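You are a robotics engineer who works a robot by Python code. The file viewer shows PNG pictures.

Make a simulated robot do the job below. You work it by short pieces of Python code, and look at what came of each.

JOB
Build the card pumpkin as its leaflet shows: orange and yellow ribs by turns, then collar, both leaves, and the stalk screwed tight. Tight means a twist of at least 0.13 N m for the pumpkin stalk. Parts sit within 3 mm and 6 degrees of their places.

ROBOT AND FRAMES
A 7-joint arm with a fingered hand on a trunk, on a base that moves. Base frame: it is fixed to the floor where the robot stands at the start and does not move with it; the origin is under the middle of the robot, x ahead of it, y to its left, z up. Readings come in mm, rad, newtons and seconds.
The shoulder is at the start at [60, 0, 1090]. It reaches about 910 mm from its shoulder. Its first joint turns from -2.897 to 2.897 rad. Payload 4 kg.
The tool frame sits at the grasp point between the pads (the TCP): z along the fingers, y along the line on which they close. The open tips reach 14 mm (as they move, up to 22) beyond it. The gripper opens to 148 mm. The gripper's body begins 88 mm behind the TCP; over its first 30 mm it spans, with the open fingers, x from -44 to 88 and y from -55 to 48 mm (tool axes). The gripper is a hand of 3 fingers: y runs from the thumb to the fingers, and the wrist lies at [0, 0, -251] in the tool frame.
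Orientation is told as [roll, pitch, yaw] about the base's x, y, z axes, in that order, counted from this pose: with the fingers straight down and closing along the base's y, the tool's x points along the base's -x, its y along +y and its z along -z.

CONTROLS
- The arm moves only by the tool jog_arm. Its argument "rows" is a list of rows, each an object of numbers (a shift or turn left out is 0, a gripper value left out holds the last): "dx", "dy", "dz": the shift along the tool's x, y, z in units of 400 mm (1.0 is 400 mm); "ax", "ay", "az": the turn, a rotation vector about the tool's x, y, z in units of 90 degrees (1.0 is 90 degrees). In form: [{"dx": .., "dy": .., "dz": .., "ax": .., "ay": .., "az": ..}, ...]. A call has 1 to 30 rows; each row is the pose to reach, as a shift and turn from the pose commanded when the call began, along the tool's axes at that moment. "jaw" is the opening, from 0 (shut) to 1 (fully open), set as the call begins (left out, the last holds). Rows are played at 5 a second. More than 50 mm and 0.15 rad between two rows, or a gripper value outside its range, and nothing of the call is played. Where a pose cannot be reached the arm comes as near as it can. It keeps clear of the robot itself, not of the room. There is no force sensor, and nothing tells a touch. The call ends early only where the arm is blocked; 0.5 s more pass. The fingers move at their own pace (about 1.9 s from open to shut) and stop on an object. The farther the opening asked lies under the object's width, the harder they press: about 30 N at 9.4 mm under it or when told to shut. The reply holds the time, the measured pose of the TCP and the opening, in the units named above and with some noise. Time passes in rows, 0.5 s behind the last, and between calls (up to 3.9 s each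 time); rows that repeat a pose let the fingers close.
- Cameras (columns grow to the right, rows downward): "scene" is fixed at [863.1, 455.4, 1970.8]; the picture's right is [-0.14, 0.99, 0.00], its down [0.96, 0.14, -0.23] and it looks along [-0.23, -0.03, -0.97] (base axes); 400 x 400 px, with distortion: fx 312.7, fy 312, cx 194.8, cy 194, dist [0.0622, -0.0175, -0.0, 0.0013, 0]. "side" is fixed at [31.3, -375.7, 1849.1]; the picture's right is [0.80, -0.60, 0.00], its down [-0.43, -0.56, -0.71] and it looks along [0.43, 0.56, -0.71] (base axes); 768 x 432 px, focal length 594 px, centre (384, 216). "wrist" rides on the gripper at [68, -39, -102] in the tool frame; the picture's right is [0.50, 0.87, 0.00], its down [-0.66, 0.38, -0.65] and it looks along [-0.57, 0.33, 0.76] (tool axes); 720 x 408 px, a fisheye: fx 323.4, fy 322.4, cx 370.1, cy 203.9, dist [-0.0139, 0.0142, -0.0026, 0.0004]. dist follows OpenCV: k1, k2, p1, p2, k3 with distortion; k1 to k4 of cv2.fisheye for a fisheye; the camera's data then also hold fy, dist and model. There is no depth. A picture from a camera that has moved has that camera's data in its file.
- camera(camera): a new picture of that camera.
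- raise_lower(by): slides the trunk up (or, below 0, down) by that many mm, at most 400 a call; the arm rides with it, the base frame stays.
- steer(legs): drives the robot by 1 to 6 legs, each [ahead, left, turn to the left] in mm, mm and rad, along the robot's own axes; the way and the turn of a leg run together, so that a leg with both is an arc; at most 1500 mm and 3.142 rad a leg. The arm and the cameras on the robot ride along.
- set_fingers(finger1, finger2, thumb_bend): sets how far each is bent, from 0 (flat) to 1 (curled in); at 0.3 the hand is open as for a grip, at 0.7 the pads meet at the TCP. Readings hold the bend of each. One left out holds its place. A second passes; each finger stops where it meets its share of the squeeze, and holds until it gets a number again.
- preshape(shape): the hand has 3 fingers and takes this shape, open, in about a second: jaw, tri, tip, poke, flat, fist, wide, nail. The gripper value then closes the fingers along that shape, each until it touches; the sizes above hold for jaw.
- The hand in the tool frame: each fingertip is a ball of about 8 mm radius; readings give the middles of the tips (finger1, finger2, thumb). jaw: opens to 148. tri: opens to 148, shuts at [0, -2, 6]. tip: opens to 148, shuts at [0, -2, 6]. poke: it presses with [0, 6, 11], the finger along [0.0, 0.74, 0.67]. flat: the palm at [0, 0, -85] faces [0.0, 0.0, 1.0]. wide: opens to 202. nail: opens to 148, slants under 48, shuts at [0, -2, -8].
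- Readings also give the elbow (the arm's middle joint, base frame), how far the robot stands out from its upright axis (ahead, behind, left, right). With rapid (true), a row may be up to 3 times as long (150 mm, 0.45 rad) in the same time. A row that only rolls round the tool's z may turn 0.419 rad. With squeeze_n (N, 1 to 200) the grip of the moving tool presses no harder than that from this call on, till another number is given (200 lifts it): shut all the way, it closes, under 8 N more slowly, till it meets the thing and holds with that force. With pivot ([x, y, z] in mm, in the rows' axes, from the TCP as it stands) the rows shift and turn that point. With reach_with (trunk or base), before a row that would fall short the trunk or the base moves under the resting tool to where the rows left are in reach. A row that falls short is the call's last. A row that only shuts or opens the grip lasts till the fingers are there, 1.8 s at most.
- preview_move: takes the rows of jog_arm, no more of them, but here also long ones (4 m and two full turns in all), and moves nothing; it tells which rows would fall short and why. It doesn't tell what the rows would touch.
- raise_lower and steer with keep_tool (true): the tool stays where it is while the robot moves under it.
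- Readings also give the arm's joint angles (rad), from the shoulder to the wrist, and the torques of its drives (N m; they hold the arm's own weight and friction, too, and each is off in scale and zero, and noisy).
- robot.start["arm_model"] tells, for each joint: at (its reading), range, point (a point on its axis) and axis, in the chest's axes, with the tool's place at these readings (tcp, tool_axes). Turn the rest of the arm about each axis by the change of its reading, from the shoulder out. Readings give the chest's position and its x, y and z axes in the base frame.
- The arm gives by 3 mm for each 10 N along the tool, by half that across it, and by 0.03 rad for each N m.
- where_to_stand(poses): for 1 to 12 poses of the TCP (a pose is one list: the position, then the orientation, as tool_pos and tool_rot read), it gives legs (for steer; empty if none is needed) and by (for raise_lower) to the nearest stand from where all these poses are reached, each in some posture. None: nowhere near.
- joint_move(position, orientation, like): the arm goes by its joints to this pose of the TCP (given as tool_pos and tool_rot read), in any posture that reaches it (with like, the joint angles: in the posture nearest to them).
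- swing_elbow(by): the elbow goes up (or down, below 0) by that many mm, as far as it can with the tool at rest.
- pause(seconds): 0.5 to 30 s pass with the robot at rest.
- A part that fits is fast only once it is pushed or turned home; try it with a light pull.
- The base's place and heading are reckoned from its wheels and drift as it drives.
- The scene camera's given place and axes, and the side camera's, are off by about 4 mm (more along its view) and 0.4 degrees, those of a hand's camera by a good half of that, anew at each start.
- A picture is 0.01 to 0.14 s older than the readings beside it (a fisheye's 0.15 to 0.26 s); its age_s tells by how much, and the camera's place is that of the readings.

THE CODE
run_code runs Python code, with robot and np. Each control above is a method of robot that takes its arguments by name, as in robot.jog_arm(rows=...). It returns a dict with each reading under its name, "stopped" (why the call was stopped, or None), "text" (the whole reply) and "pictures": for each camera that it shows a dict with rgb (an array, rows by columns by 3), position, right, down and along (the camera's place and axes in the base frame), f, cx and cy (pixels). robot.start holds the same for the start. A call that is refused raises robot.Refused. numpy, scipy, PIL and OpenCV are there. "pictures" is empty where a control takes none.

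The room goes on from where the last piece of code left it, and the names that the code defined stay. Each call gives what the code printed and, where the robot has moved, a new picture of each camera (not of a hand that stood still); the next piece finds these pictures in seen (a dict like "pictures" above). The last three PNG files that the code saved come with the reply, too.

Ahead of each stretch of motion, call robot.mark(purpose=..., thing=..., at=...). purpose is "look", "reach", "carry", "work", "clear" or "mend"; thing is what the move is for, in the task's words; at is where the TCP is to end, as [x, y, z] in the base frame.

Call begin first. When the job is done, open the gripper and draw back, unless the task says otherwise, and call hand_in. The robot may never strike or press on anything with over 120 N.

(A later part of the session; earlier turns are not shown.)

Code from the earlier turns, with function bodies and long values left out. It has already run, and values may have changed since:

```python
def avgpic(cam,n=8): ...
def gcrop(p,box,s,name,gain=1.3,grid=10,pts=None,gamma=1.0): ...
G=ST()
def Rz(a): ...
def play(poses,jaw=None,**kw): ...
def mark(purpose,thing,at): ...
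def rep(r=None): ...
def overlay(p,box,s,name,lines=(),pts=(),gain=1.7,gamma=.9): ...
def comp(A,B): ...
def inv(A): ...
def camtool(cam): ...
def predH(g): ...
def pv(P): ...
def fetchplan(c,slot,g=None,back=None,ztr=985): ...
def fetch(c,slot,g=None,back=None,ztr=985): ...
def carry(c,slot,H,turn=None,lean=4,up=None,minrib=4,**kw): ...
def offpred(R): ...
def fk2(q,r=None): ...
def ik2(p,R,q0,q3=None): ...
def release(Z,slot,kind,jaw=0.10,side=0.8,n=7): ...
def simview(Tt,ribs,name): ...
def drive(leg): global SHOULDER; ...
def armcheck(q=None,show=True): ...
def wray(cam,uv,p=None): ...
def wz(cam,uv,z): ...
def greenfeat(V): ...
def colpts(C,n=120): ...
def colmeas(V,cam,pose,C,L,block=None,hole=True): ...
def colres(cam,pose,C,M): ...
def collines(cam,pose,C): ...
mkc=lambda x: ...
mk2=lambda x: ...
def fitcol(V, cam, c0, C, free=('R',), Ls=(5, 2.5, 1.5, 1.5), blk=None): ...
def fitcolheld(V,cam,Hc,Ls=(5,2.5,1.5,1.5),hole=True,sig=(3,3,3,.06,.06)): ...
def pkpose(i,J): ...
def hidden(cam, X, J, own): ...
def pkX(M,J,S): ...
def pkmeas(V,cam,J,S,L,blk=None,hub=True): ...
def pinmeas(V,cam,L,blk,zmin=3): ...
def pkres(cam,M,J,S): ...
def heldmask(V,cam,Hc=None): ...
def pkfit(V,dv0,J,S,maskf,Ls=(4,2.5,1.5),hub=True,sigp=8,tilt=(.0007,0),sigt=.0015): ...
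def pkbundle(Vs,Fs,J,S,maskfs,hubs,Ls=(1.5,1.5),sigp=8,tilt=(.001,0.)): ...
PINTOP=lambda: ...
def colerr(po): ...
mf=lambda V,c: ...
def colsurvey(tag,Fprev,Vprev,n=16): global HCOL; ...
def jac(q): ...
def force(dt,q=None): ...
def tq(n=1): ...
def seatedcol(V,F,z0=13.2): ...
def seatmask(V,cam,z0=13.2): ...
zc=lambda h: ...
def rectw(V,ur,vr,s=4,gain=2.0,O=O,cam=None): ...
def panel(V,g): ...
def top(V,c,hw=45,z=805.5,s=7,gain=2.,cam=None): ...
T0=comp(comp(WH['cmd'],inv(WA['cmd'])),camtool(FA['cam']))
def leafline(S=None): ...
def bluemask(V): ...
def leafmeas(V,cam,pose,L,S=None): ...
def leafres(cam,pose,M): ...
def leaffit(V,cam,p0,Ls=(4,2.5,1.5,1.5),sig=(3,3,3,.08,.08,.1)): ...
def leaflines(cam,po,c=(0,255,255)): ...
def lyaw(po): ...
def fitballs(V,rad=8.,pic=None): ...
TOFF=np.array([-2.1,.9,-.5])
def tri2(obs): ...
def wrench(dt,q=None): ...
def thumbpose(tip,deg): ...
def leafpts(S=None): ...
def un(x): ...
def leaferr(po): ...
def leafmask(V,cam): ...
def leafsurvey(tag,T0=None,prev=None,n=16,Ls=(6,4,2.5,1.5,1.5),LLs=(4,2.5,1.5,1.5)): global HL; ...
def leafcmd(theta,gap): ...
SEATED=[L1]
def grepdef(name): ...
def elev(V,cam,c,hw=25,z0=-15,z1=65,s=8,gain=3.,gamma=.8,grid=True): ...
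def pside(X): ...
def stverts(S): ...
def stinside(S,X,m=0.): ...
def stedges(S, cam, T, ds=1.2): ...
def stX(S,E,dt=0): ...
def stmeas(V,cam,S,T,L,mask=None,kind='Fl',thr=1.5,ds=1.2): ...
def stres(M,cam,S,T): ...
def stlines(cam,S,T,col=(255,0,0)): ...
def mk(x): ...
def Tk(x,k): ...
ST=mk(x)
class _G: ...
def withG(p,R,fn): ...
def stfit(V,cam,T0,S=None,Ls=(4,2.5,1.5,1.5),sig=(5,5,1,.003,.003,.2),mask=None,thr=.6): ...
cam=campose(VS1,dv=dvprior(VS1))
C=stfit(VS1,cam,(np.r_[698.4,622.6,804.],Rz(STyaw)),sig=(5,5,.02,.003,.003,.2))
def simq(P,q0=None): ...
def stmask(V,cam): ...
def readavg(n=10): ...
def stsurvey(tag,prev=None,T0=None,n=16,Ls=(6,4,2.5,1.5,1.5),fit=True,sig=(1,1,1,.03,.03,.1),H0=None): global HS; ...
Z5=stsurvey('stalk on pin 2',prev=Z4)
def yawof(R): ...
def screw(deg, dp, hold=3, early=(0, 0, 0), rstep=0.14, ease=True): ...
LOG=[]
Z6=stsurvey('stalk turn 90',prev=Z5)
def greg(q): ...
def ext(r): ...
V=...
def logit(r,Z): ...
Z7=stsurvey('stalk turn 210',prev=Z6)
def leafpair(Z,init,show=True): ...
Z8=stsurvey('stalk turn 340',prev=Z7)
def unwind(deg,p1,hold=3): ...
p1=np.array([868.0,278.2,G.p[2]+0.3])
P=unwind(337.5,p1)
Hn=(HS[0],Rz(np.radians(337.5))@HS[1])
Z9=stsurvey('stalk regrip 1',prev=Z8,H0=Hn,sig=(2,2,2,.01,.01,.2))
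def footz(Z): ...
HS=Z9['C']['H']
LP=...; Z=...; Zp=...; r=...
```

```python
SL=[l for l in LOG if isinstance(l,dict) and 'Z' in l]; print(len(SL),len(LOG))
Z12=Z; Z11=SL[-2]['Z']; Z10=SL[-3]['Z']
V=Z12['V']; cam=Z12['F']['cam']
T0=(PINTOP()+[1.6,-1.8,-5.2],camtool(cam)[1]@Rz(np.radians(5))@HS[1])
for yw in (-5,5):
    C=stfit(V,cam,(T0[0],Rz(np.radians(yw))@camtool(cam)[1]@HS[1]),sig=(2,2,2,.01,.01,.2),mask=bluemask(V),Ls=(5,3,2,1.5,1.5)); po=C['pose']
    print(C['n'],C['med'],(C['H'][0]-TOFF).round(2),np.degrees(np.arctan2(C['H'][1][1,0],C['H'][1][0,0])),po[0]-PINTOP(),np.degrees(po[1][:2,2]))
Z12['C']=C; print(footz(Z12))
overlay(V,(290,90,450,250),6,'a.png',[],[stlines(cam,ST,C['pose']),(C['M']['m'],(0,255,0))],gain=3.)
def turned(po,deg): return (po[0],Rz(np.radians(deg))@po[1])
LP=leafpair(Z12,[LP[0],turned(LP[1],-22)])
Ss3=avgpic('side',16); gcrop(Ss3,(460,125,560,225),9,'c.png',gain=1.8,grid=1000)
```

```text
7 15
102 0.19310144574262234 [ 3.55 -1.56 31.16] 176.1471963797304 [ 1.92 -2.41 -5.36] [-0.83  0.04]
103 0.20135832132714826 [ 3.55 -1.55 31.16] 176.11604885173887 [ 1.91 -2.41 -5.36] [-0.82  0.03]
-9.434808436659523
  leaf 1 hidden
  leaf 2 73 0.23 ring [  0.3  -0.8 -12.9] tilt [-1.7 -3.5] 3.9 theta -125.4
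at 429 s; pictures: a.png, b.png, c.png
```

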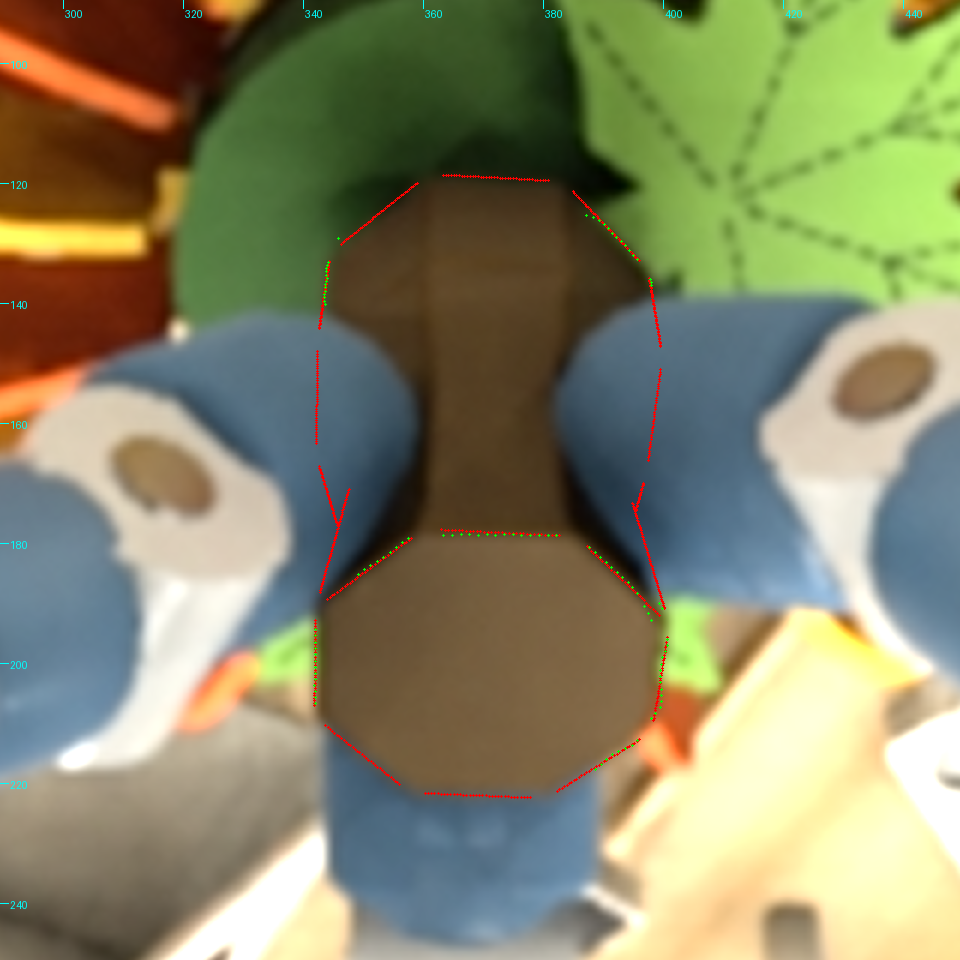

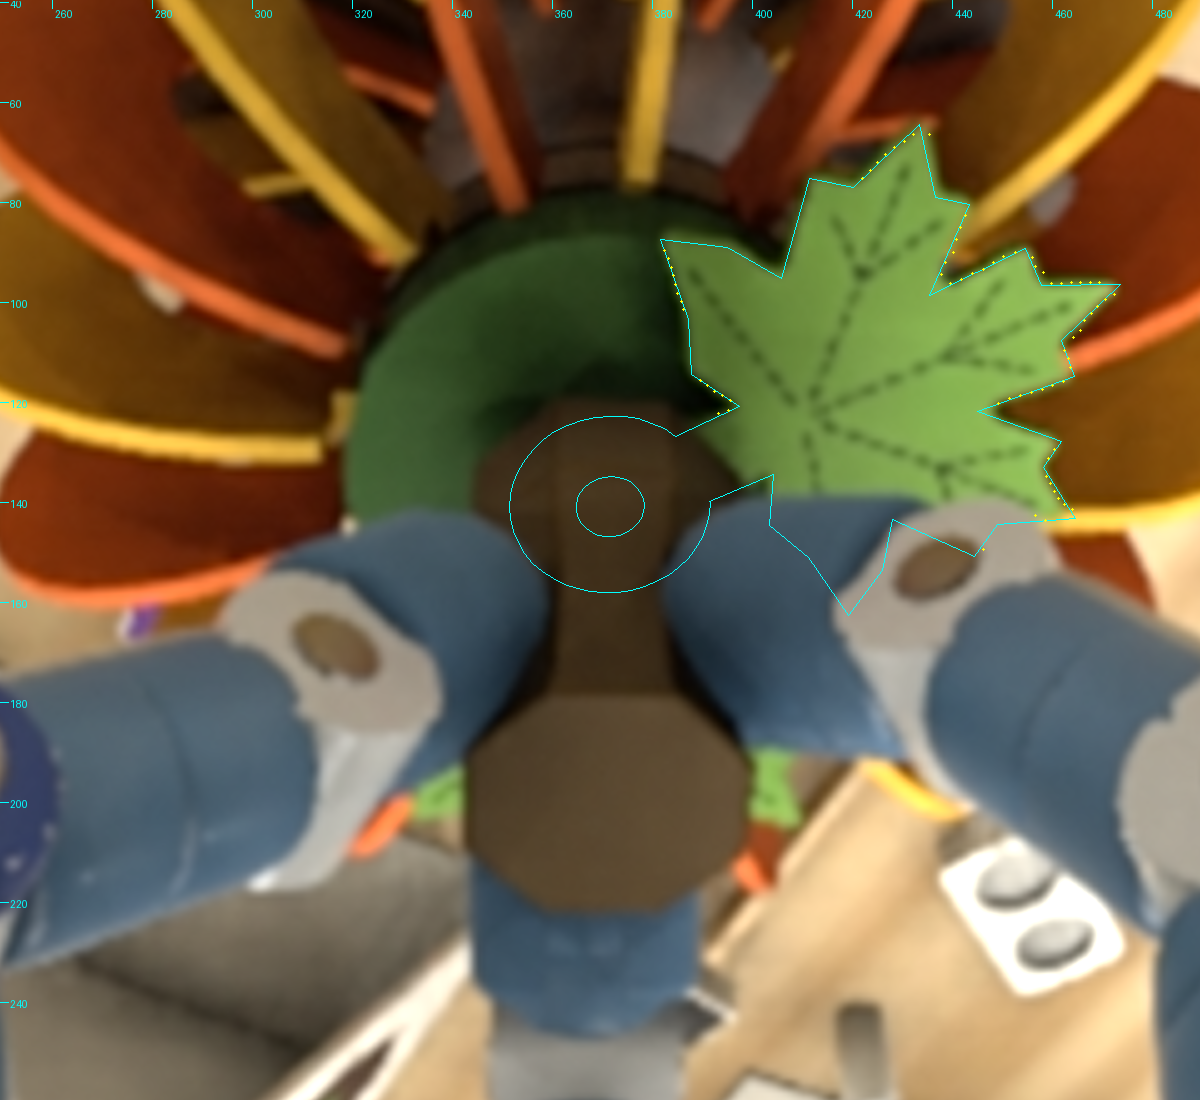

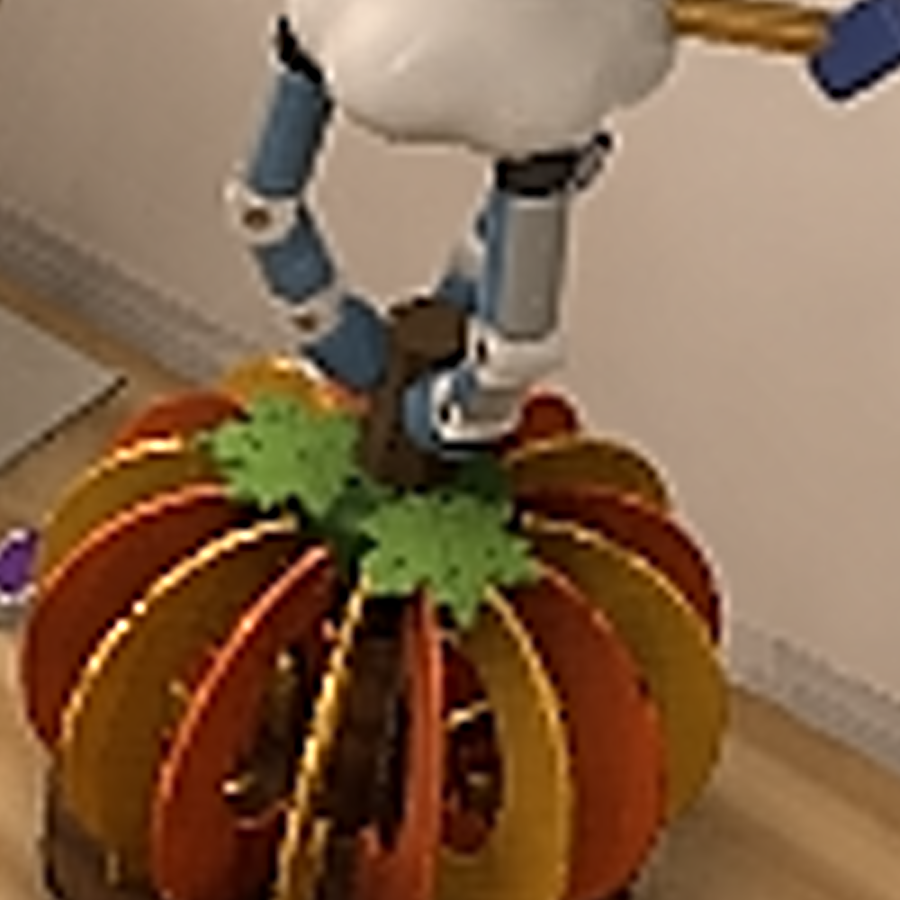

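```python
SL2=list(SL)
def logit(r,Z): 
    F,res=ext(r); SL2.append(dict(yaw=yawof(G.R),cmd=G.p.copy(),rel=Z['tcp']-PINTOP(),tq=np.array(r['joint torques']),q=np.array(r['joint angles']),Z=Z,pos=np.array(r['tool_pos'])))
    print('F',F.round(1),'res',res)
SEATED[:]=LP
def stsurvey2(tag,prev,yaw):
    # the stalk is looked for on the pin, at the given yaw in the hand
    global HS
    T=comp(comp((G.p,G.R),inv(prev['V']['cmd'])),camtool(prev['F']['cam'])); po=prev['C']['pose']
    HS=(HS[0],Rz(np.radians(yaw))@np.diag([1.,-1,-1]))
    Z=stsurvey(tag,prev=prev,fit=False); cam=Z['F']['cam']; T=camtool(cam); V=Z['V']; e=cam[0][:2]-PINTOP()[:2]; e/=np.linalg.norm(e); best=None
    for dy in(-8,0,8):
        Rw=T[1]@Rz(np.radians(yaw+dy))@np.diag([1.,-1,-1]); Rw=Rz(np.arctan2(Rw[1,0],Rw[0,0]))
        C=stfit(V,cam,(PINTOP()+np.r_[2.8*e,footz(prev)+4.],Rw),sig=(1.5,1.5,1.5,.01,.01,.3),mask=bluemask(V),Ls=(4,2.5,1.5,1.5))
        if best is None or (np.abs(C['d'])<.4).sum()>(np.abs(best['d'])<.4).sum(): best=C
    Z['C']=C=best; po=C['pose']; HS=C['H']; Z['yaw']=np.degrees(np.arctan2(HS[1][1,0],HS[1][0,0]))
    print(' stalk',C['n'],'%.2f'%C['med'],'in hand',(HS[0]-TOFF).round(2),'yaw %.1f'%Z['yaw'],'foot-pin',(po[0]-PINTOP()).round(2),'axis',np.degrees(po[1][:2,2]).round(1),'foot %.2f'%footz(Z))
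    overlay(V,(250,40,490,260),4,'a.png',[],[stlines(cam,ST,po),(C['M']['m'],(255,255,0))],gain=2.4)
    return Z
p1=np.array([867.7,278.2,989.5]); P=unwind(339.4,p1); print(len(P),pv(P))
mark('reach','stalk',p1)
r=play(P,jaw=.22,squeeze_n=3); rep(r)
Z13=stsurvey2('stalk regrip 2',Z12,157.5); logit(r,Z13); LP=leafpair(Z13,LP)
```

```text
22 every row is in reach
fingertips at the last pose, as now bent (base frame): [[859.0, 270.0, 983.0], [867.0, 292.0, 984.0], [882.0, 278.0, 983.0]]
t 435.0 stop None pos [869.5 279.6 985.7] err [ 1.8  1.4 -3.8] rot err(mrad) [ 1.94 -0.49 -0.7 ] w 32.2 bend [0.61, 0.62, 0.61] 
  tips [[21.2, 11.0, 6.0], [-22.0, 12.7, 5.2], [0.2, -24.1, 5.4]] q [0.733, 1.183, 1.049, 0.915, -0.942, 1.435, -2.707] tq [-0.2, -13.6, 4.04, -3.44, 0.0, -0.12, 0.04] trunk 5.0
pumpkin n 447 med 0.17 vs expected [ 0.6 -1.9 -1.4  5.3  1.5 -0.5] TCP-pin [ 0.02 -1.91 31.08] tool axis [0.45 0.05]
 stalk 209 0.22 in hand [ 0.91 -0.81 36.05] yaw 155.7 foot-pin [ 0.86 -2.97 -4.97] axis [-0.3 -0.2] foot -9.44
F [-0.1 -0.1  0.4] res [ 0.04 -0.08  0.03  0.17 -0.01 -0.01 -0.01]
  leaf 1 hidden
  leaf 2 72 0.24 ring [  0.4  -0.8 -12.6] tilt [-2.5 -3.4] 4.2 theta -126.3
at 435 s; pictures: scene, wrist, side, a.png, b.png
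```

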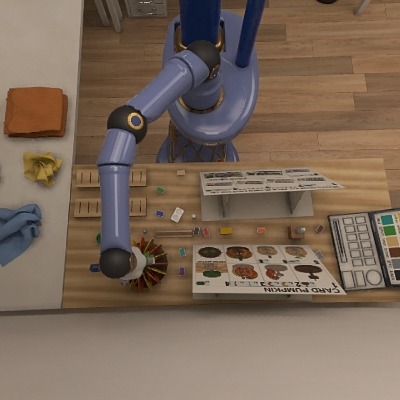

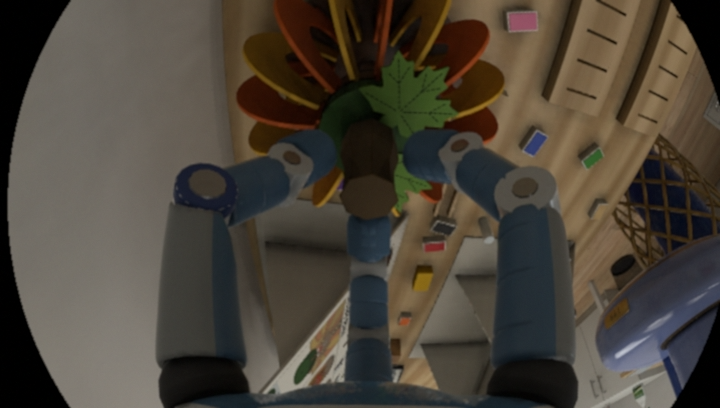

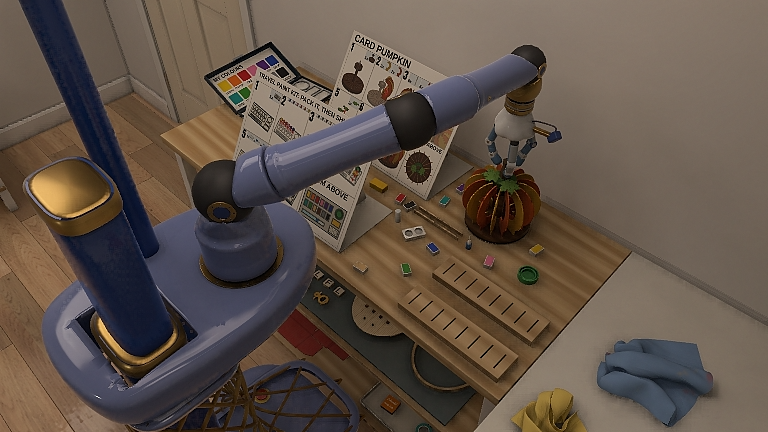

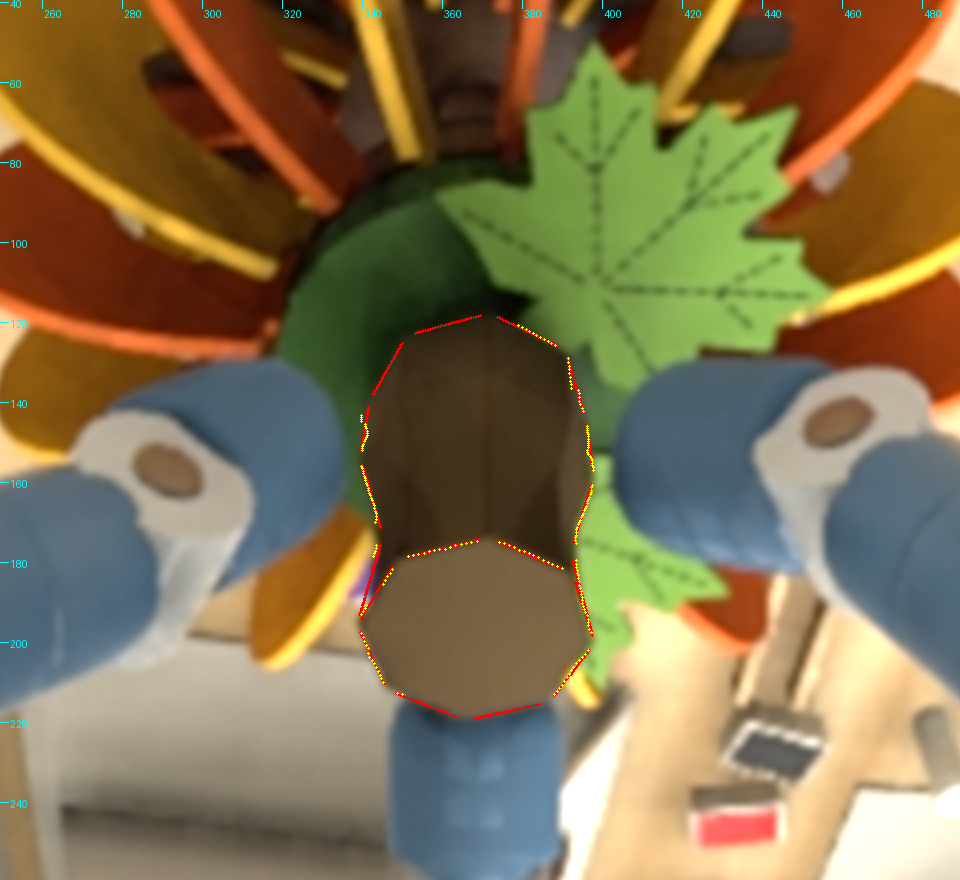

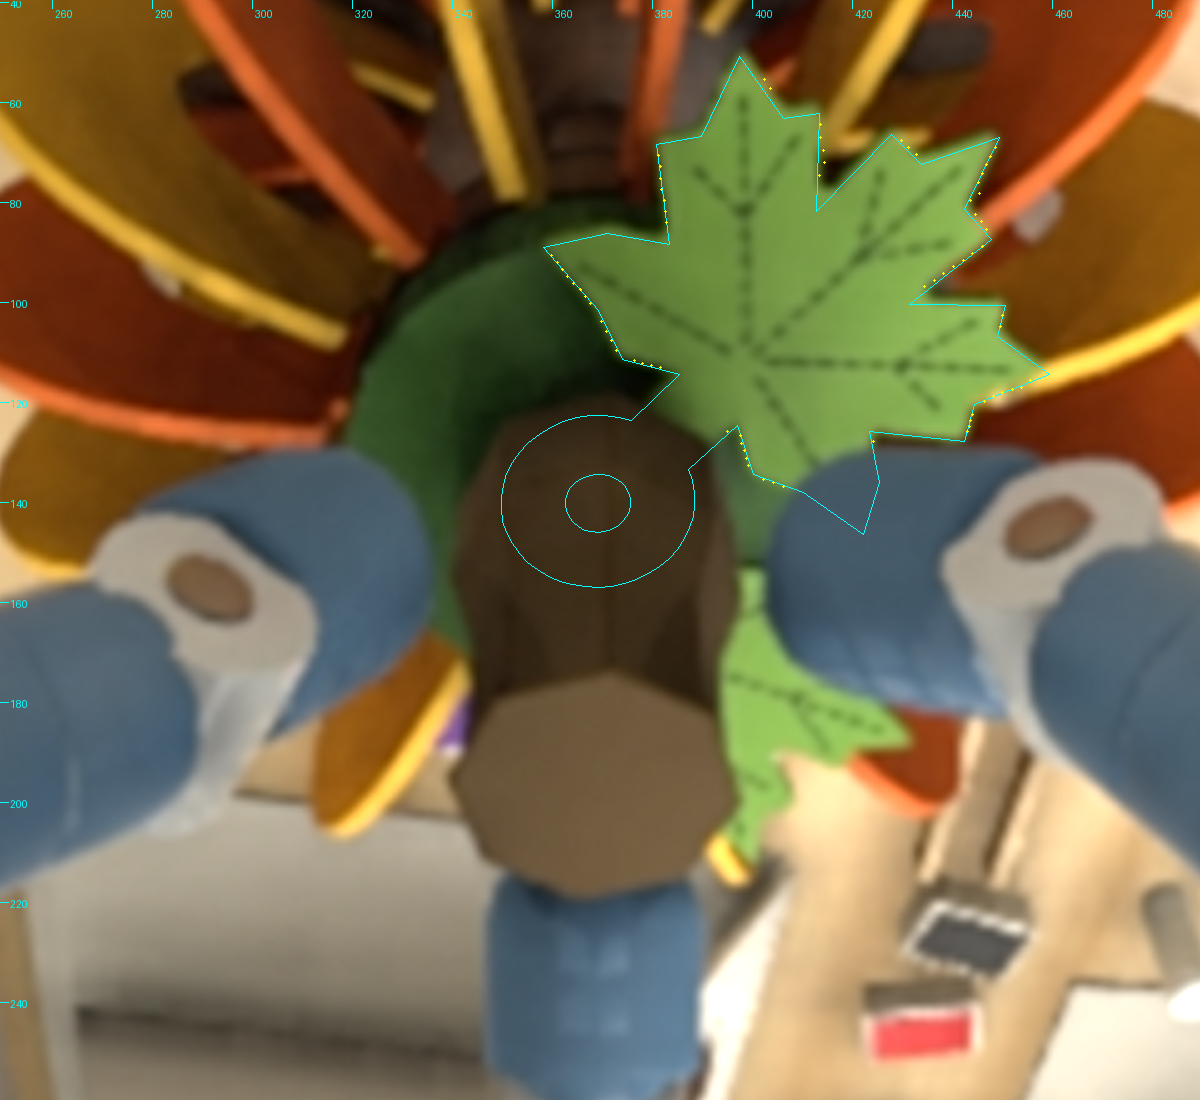

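```python
mark('work','stalk',G.p+[0,1,-2])
p=G.p+[0,.6,0]; r=play([(p,G.R)]*2,jaw=0,squeeze_n=15); print(ext(r),r['fingertips'])
Zp=Z13
def leaftrack(Z,LP,drag):
    # try some headings for each leaf, keep the best
    import io,contextlib
    out=list(LP)
    for i in(0,1):
        best=None
        for d in drag:
            with contextlib.redirect_stdout(io.StringIO()): po=leafpair(Z,[turned(LP[i],d)],show=False)[0]
            M=leafmeas(Z['V'],Z['F']['cam'],po,1.5); n=(np.abs(leafres(Z['F']['cam'],po,M))<.4).sum() if len(M['m']) else 0
            if best is None or n>best[0]+5: best=(n,po)
        if best[0]>=45: out[i]=best[1]
    return leafpair(Z,out)
for k,(dp,early) in enumerate([((-.1,-.1,-.3),(0,0,-1.0)),((.2,.1,-.3),(0,0,0))]):
    r=play(screw(68,dp,early=early,hold=2)); rep(r); Z=stsurvey2(f'stalk turn 3.{k}',Zp,Zp['yaw']); logit(r,Z); LP=leaftrack(Z,LP,(0,-10,-20,-30,-40,-50,-60)); SEATED[:]=LP; Zp=Z
    F,res=ext(r)
    if abs(res[6])>.06 or np.hypot(*F[:2])>5 or F[2]>9 or Z['F']['med']>.35: break
```

```text
(array([0.6, 0.2, 0.9]), array([-0.16, -0.51, -0.19,  0.48, -0.07, -0.02, -0.05])) [[12.1, 7.1, 5.3], [-12.4, 6.2, 5.0], [-0.4, -13.8, 3.8]]
t 439.3 stop None pos [869.  281.1 988.6] err [1.4 2.4 0.4] rot err(mrad) [ 0.83 -5.94  2.12] w 17.2 bend [0.68, 0.68, 0.66] 
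  tips [[12.0, 5.7, 5.0], [-11.7, 5.8, 4.5], [-0.1, -13.2, 4.4]] q [0.705, 1.133, 0.93, 0.925, -0.829, 1.386, -1.553] tq [-0.52, -11.58, 2.95, -2.3, 0.53, 0.93, 0.03] trunk 5.0
pumpkin n 463 med 0.15 vs expected [ 2.6  2.5 -0.4  3.3 -0.4  2.3] TCP-pin [ 0.36 -0.05 29.53] tool axis [ 0.24 -0.21]
 stalk 91 0.10 in hand [ 2.19 -1.13 35.41] yaw 156.5 foot-pin [-1.51 -1.59 -5.89] axis [-0.2 -0.1] foot -9.15
F [ 4.1 -1.4  2.8] res [ 0.02 -0.15 -0.14  0.02  0.04 -0.02 -0.02]
  leaf 1 hidden
  leaf 2 96 0.12 ring [ -0.   -1.  -11.1] tilt [-1.9 -4.9] 5.2 theta -128.1
t 442.0 stop None pos [868.8 280.6 988.3] err [1.  1.8 0.4] rot err(mrad) [-2.34 -5.96 -0.05] w 17.2 bend [0.68, 0.68, 0.66] 
  tips [[12.0, 5.7, 5.0], [-11.7, 5.8, 4.5], [-0.1, -13.2, 4.4]] q [0.646, 1.08, 0.75, 0.918, -0.668, 1.339, -0.422] tq [-1.29, -11.99, 3.3, -3.48, 0.92, 0.14, 0.13] trunk 5.0
pumpkin n 447 med 0.12 vs expected [1.1 2.2 1.  3.2 4.9 2.6] TCP-pin [ 0.18 -0.11 29.78] tool axis [-0.39 -0.12]
 stalk 105 0.20 in hand [ 2.25 -0.98 34.99] yaw 156.5 foot-pin [-2.02  1.3  -5.2 ] axis [-0.3  0.1] foot -8.89
F [ 1.  -2.6  2.5] res [ 0.36 -0.01 -0.22 -0.19  0.22 -0.04  0.08]
  leaf 1 103 0.16 ring [ -1.    0.5 -14. ] tilt [-0.3  0.7] 0.8 theta 117.4
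  leaf 2 66 0.11 ring [ -0.3   0.1 -11.6] tilt [-0.8 -3.9] 4.0 theta -128.4
at 442 s; pictures: scene, wrist, side, a.png, b.png
```

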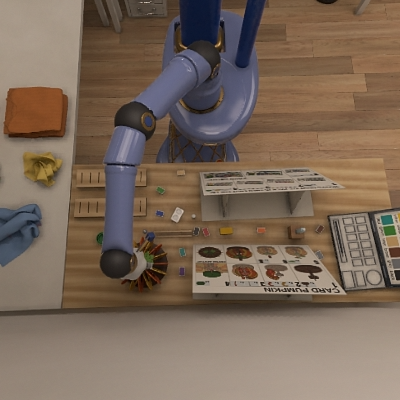

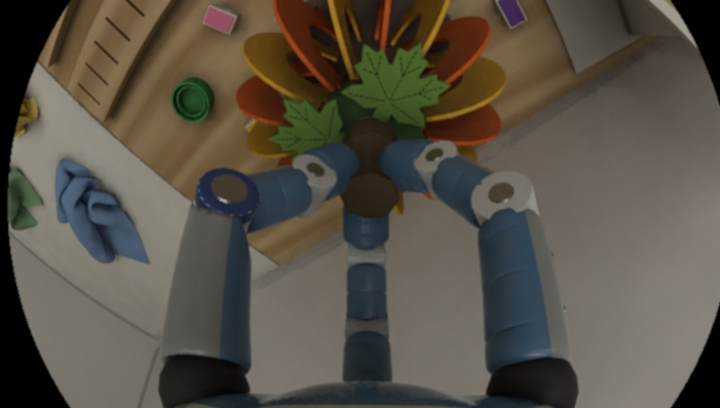

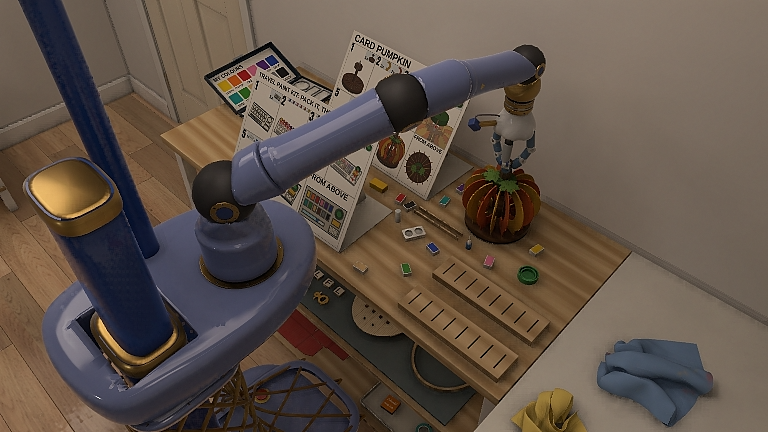

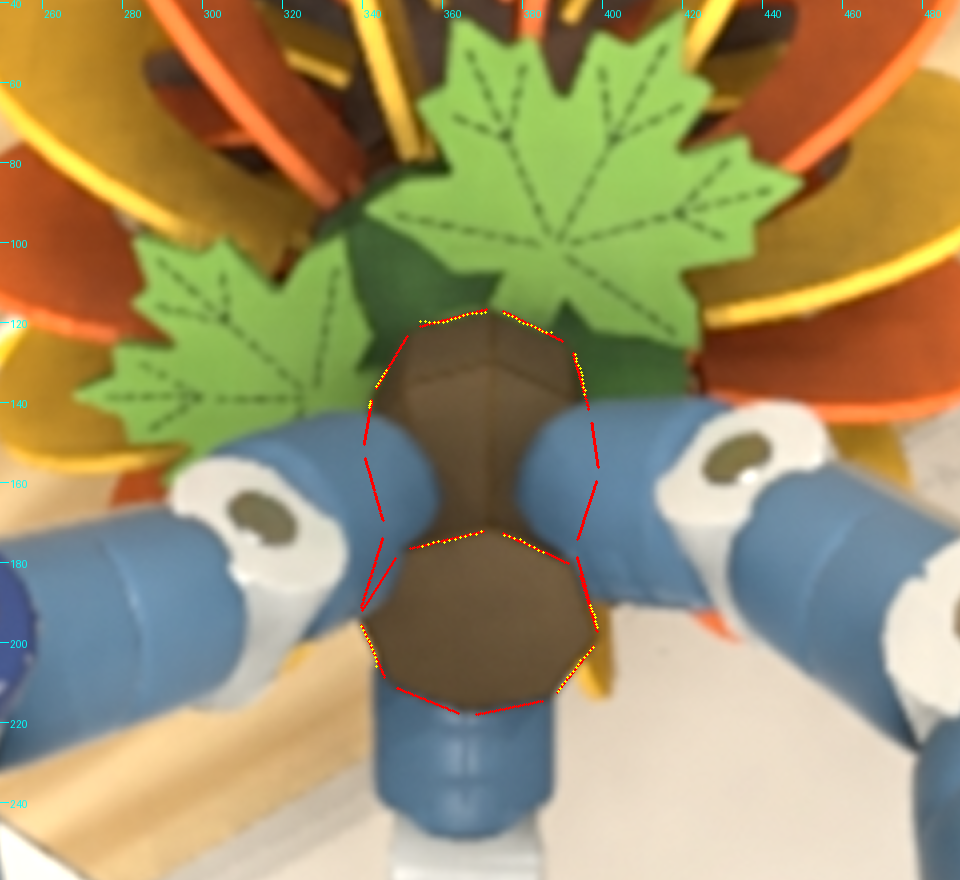

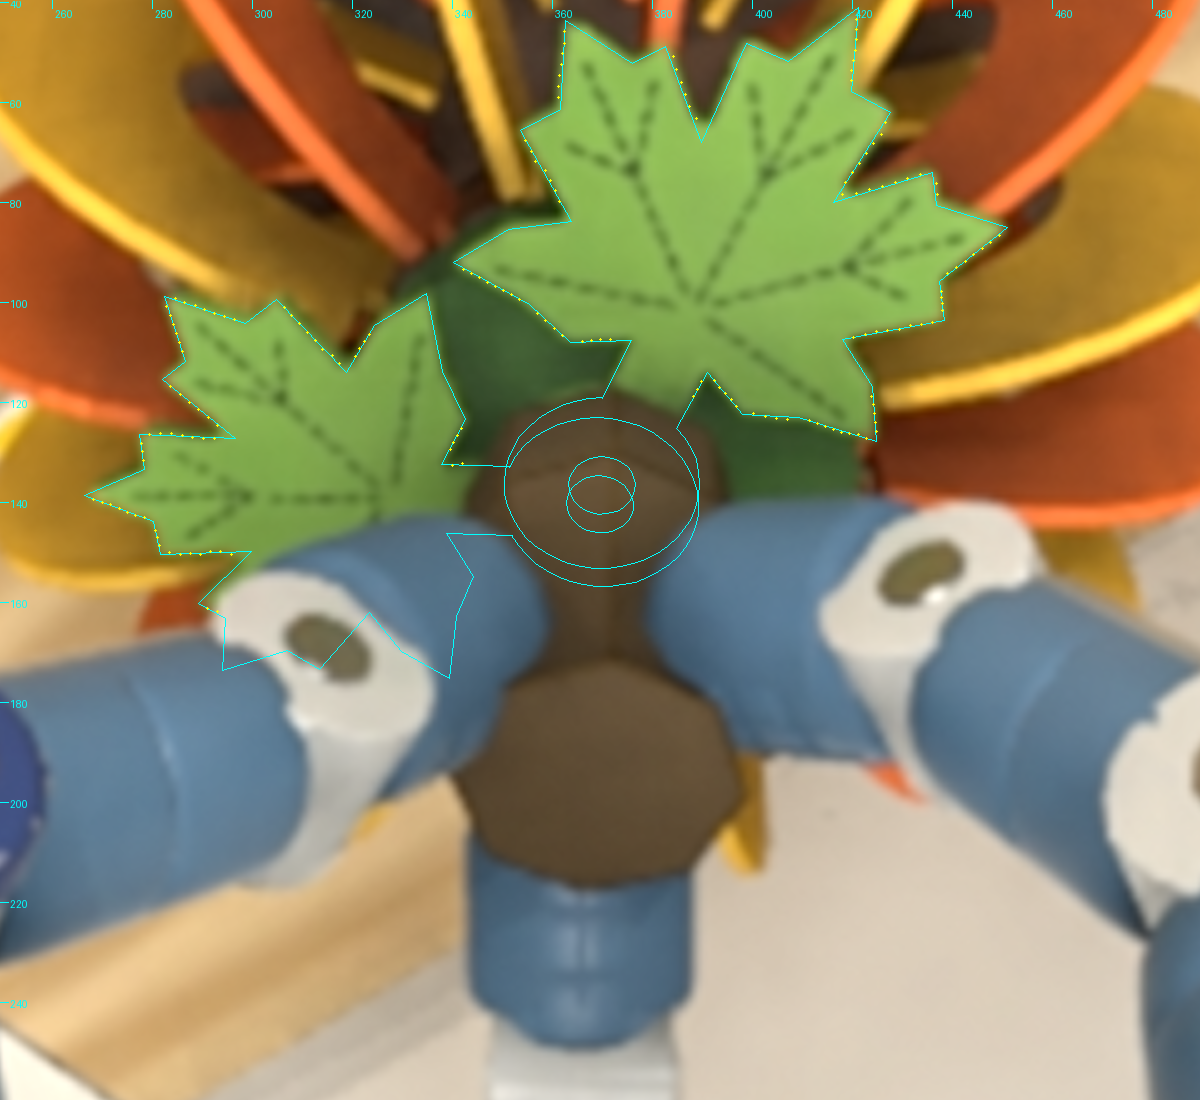

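```python
mark('work','stalk',G.p+[.2,-.5,-.6])
r=play(screw(20,(0,0,-.05),early=(.2,-.5,-.5),hold=2)); rep(r); Z=stsurvey2('stalk turn 3.2',Zp,Zp['yaw']); logit(r,Z); LP=leaftrack(Z,LP,(0,-10,-20)); SEATED[:]=LP; Zp=Z
```

```text
t 443.5 stop None pos [869.2 280.2 987.6] err [1.2  1.9  0.25] rot err(mrad) [ 0.05 -6.08  1.01] w 17.2 bend [0.68, 0.68, 0.66] 
  tips [[12.0, 5.7, 5.0], [-11.7, 5.8, 4.5], [-0.1, -13.2, 4.4]] q [0.625, 1.063, 0.684, 0.92, -0.606, 1.319, -0.099] tq [-0.18, -11.3, 2.02, -3.27, 0.31, 0.16, 0.02] trunk 5.0
pumpkin n 461 med 0.13 vs expected [-0.9  1.4  0.2 -0.6 -5.2  0.2] TCP-pin [-0.01 -0.05 29.77] tool axis [-0.11 -0.01]
 stalk 102 0.19 in hand [ 2.7  -1.36 34.35] yaw 157.1 foot-pin [-1.86  2.39 -4.58] axis [-0.2  0.2] foot -9.12
F [ 0.9 -0.5  4.4] res [ 0.2  -0.25 -0.17  0.15  0.11 -0.04 -0.03]
  leaf 1 97 0.14 ring [ -0.9   0.7 -14.4] tilt [0.4 0.3] 0.5 theta 117.3
  leaf 2 hidden
at 444 s; pictures: scene, wrist, side, a.png, b.png
```

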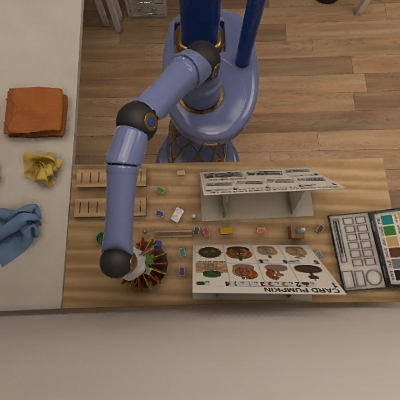

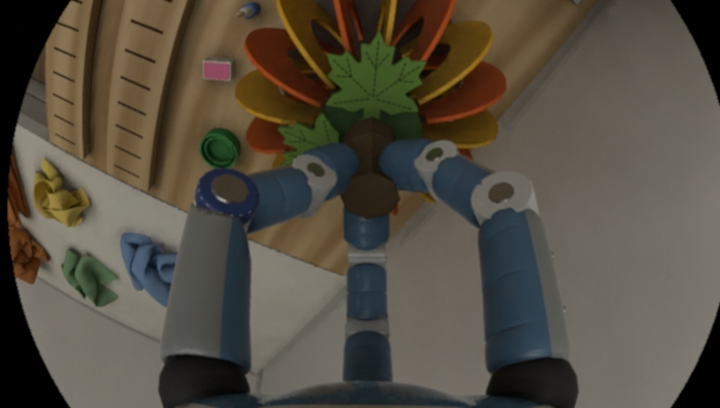

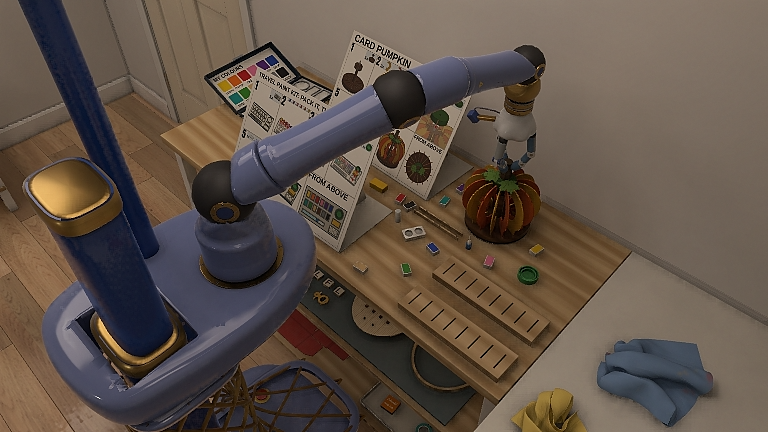

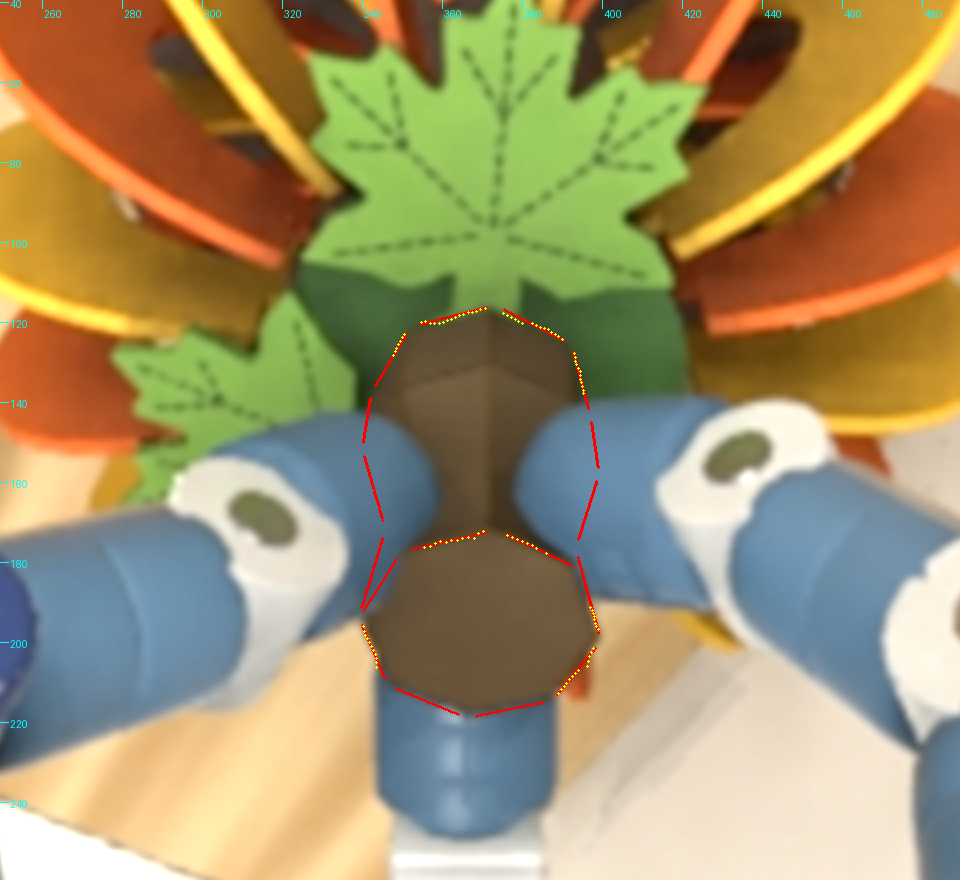

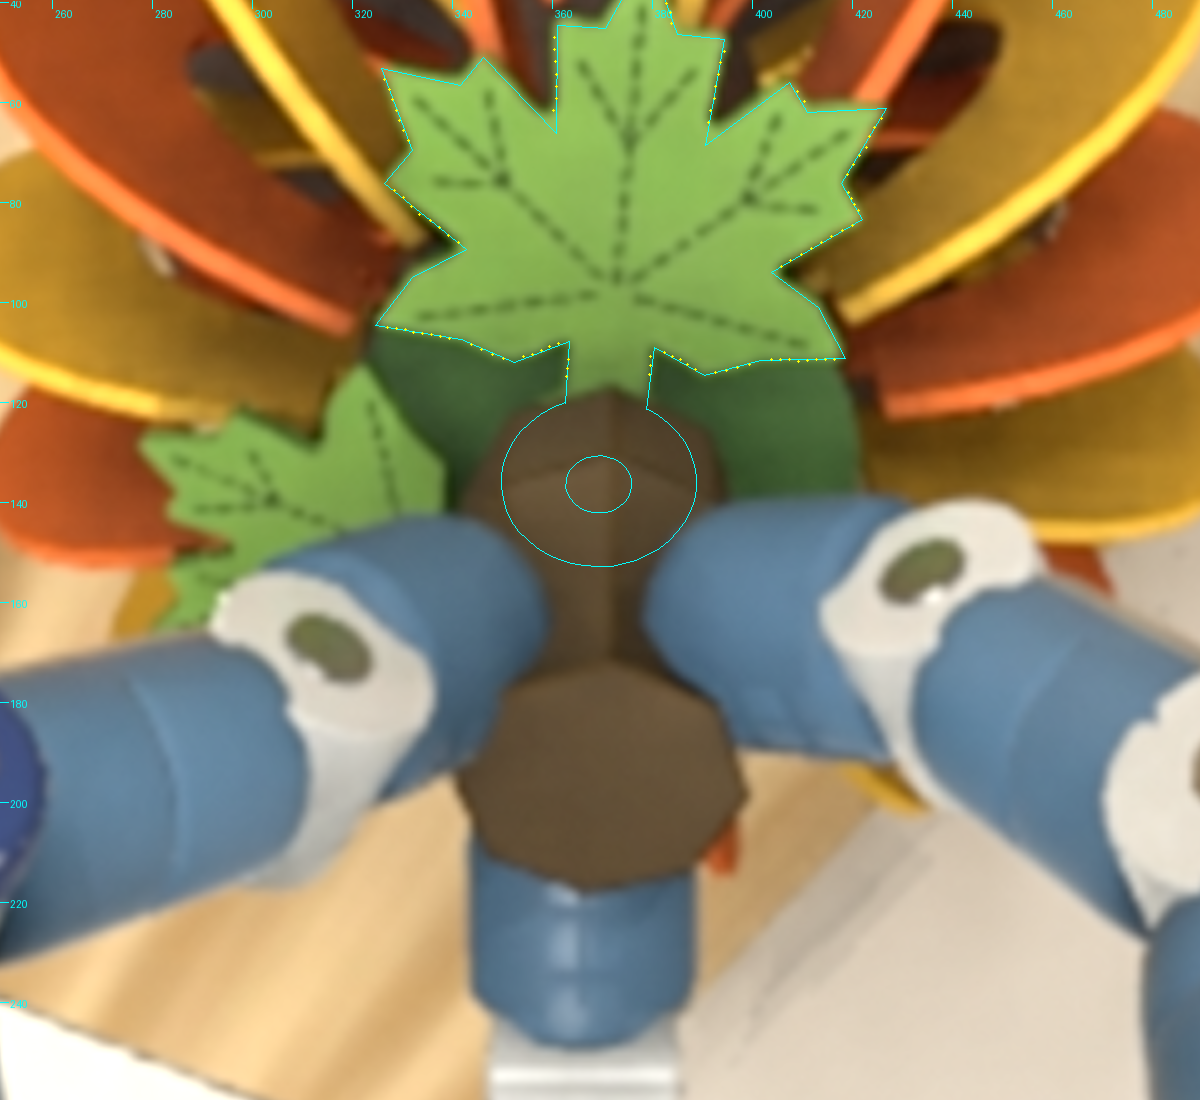

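```python
mark('work','stalk',G.p+[.3,.8,-.2])
for k,(dp,early) in enumerate([((.3,.3,0),(0,0,0)),((0,.3,-.1),(0,0,0)),((0,.3,-.15),(0,0,0))]):
    r=play(screw(61,dp,early=early,hold=2)); rep(r); Z=stsurvey2(f'stalk turn 3.{k+3}',Zp,Zp['yaw']); logit(r,Z); LP=leaftrack(Z,LP,(0,-10,-20,-30,-40,-50,-60)); SEATED[:]=LP; dyaw=Z['yaw']-Zp['yaw']; Zp=Z
    F,res=ext(r)
    if abs(res[6])>.075 or np.hypot(*F[:2])>5 or F[2]>9 or Z['F']['med']>.35 or abs(dyaw)>5: break
```

```text
t 446.0 stop None pos [868.8 280.5 987.4] err [0.5  1.9  0.05] rot err(mrad) [-3.74 -1.73  0.66] w 17.6 bend [0.68, 0.68, 0.66] 
  tips [[12.0, 5.7, 5.0], [-11.7, 5.8, 4.5], [-0.1, -13.2, 4.4]] q [0.555, 1.025, 0.506, 0.918, -0.45, 1.286, 0.904] tq [-0.72, -12.66, 2.19, -4.99, 0.42, -0.88, 0.02] trunk 5.0
pumpkin n 484 med 0.16 vs expected [-0.6  2.  -0.3 -0.8 -4.7 -4.8] TCP-pin [-0.25  0.17 29.37] tool axis [0.21 0.04]
 stalk 91 0.11 in hand [ 2.52 -1.21 34.82] yaw 156.4 foot-pin [ 1.1   2.71 -5.44] axis [-0.4  0.1] foot -9.61
F [-3.1 -0.7  3.3] res [ 0.28 -0.24 -0.2   0.15  0.16 -0.05 -0.03]
  leaf 1 107 0.16 ring [ -0.1   1.4 -14. ] tilt [-0.3 -1.2] 1.2 theta 117.1
  leaf 2 hidden
t 448.5 stop None pos [868.7 280.3 986. ] err [ 0.4   1.4  -1.25] rot err(mrad) [-4.26  2.8   3.13] w 17.4 bend [0.68, 0.68, 0.66] 
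  tips [[12.0, 7.1, 4.5], [-11.7, 5.8, 4.5], [-0.1, -13.2, 4.4]] q [0.478, 1.004, 0.325, 0.908, -0.288, 1.271, 1.899] tq [-0.08, -12.35, 1.06, -4.95, -0.01, -0.57, 0.1] trunk 5.0
pumpkin n 547 med 0.21 vs expected [0.7 1.2 0.1 2.7 2.3 1.5] TCP-pin [ 0.37  0.21 29.55] tool axis [ 0.01 -0.01]
 stalk 93 0.15 in hand [ 4.14 -1.24 34.32] yaw 156.7 foot-pin [ 4.67 -0.25 -4.77] axis [-1.6  0.8] foot -10.46
F [-1.8  0.4  3.7] res [ 0.04 -0.17  0.03  0.19  0.   -0.02  0.05]
  leaf 1 hidden
  leaf 2 hidden
t 451.0 stop None pos [869.1 281.7 986.4] err [ 0.8  2.5 -0.7] rot err(mrad) [-1.11  0.87  1.78] w 17.4 bend [0.67, 0.68, 0.66] 
  tips [[12.0, 7.1, 4.5], [-11.5, 5.8, 3.7], [-0.1, -13.2, 4.4]] q [0.403, 0.988, 0.143, 0.911, -0.127, 1.251, 2.892] tq [-0.31, -12.52, 0.47, -5.63, 0.08, -0.69, 0.08] trunk 5.0
pumpkin n 510 med 0.22 vs expected [-0.2  1.6  0.1 -1.9 -8.   0.2] TCP-pin [ 0.54 -0.14 29.02] tool axis [ 0.45 -0.12]
 stalk 83 0.12 in hand [ 2.5  -0.84 35.13] yaw 156.1 foot-pin [ 1.93 -2.6  -6.09] axis [-0.7  0.2] foot -10.43
F [-2.4  0.2  3.3] res [ 0.02  0.05 -0.07 -0.06  0.03  0.    0.03]
  leaf 1 hidden
  leaf 2 79 0.28 ring [  0.5  -1.1 -12.1] tilt [-1.5 -2. ] 2.5 theta -128.2
at 451 s; pictures: scene, wrist, side, a.png, b.png
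```

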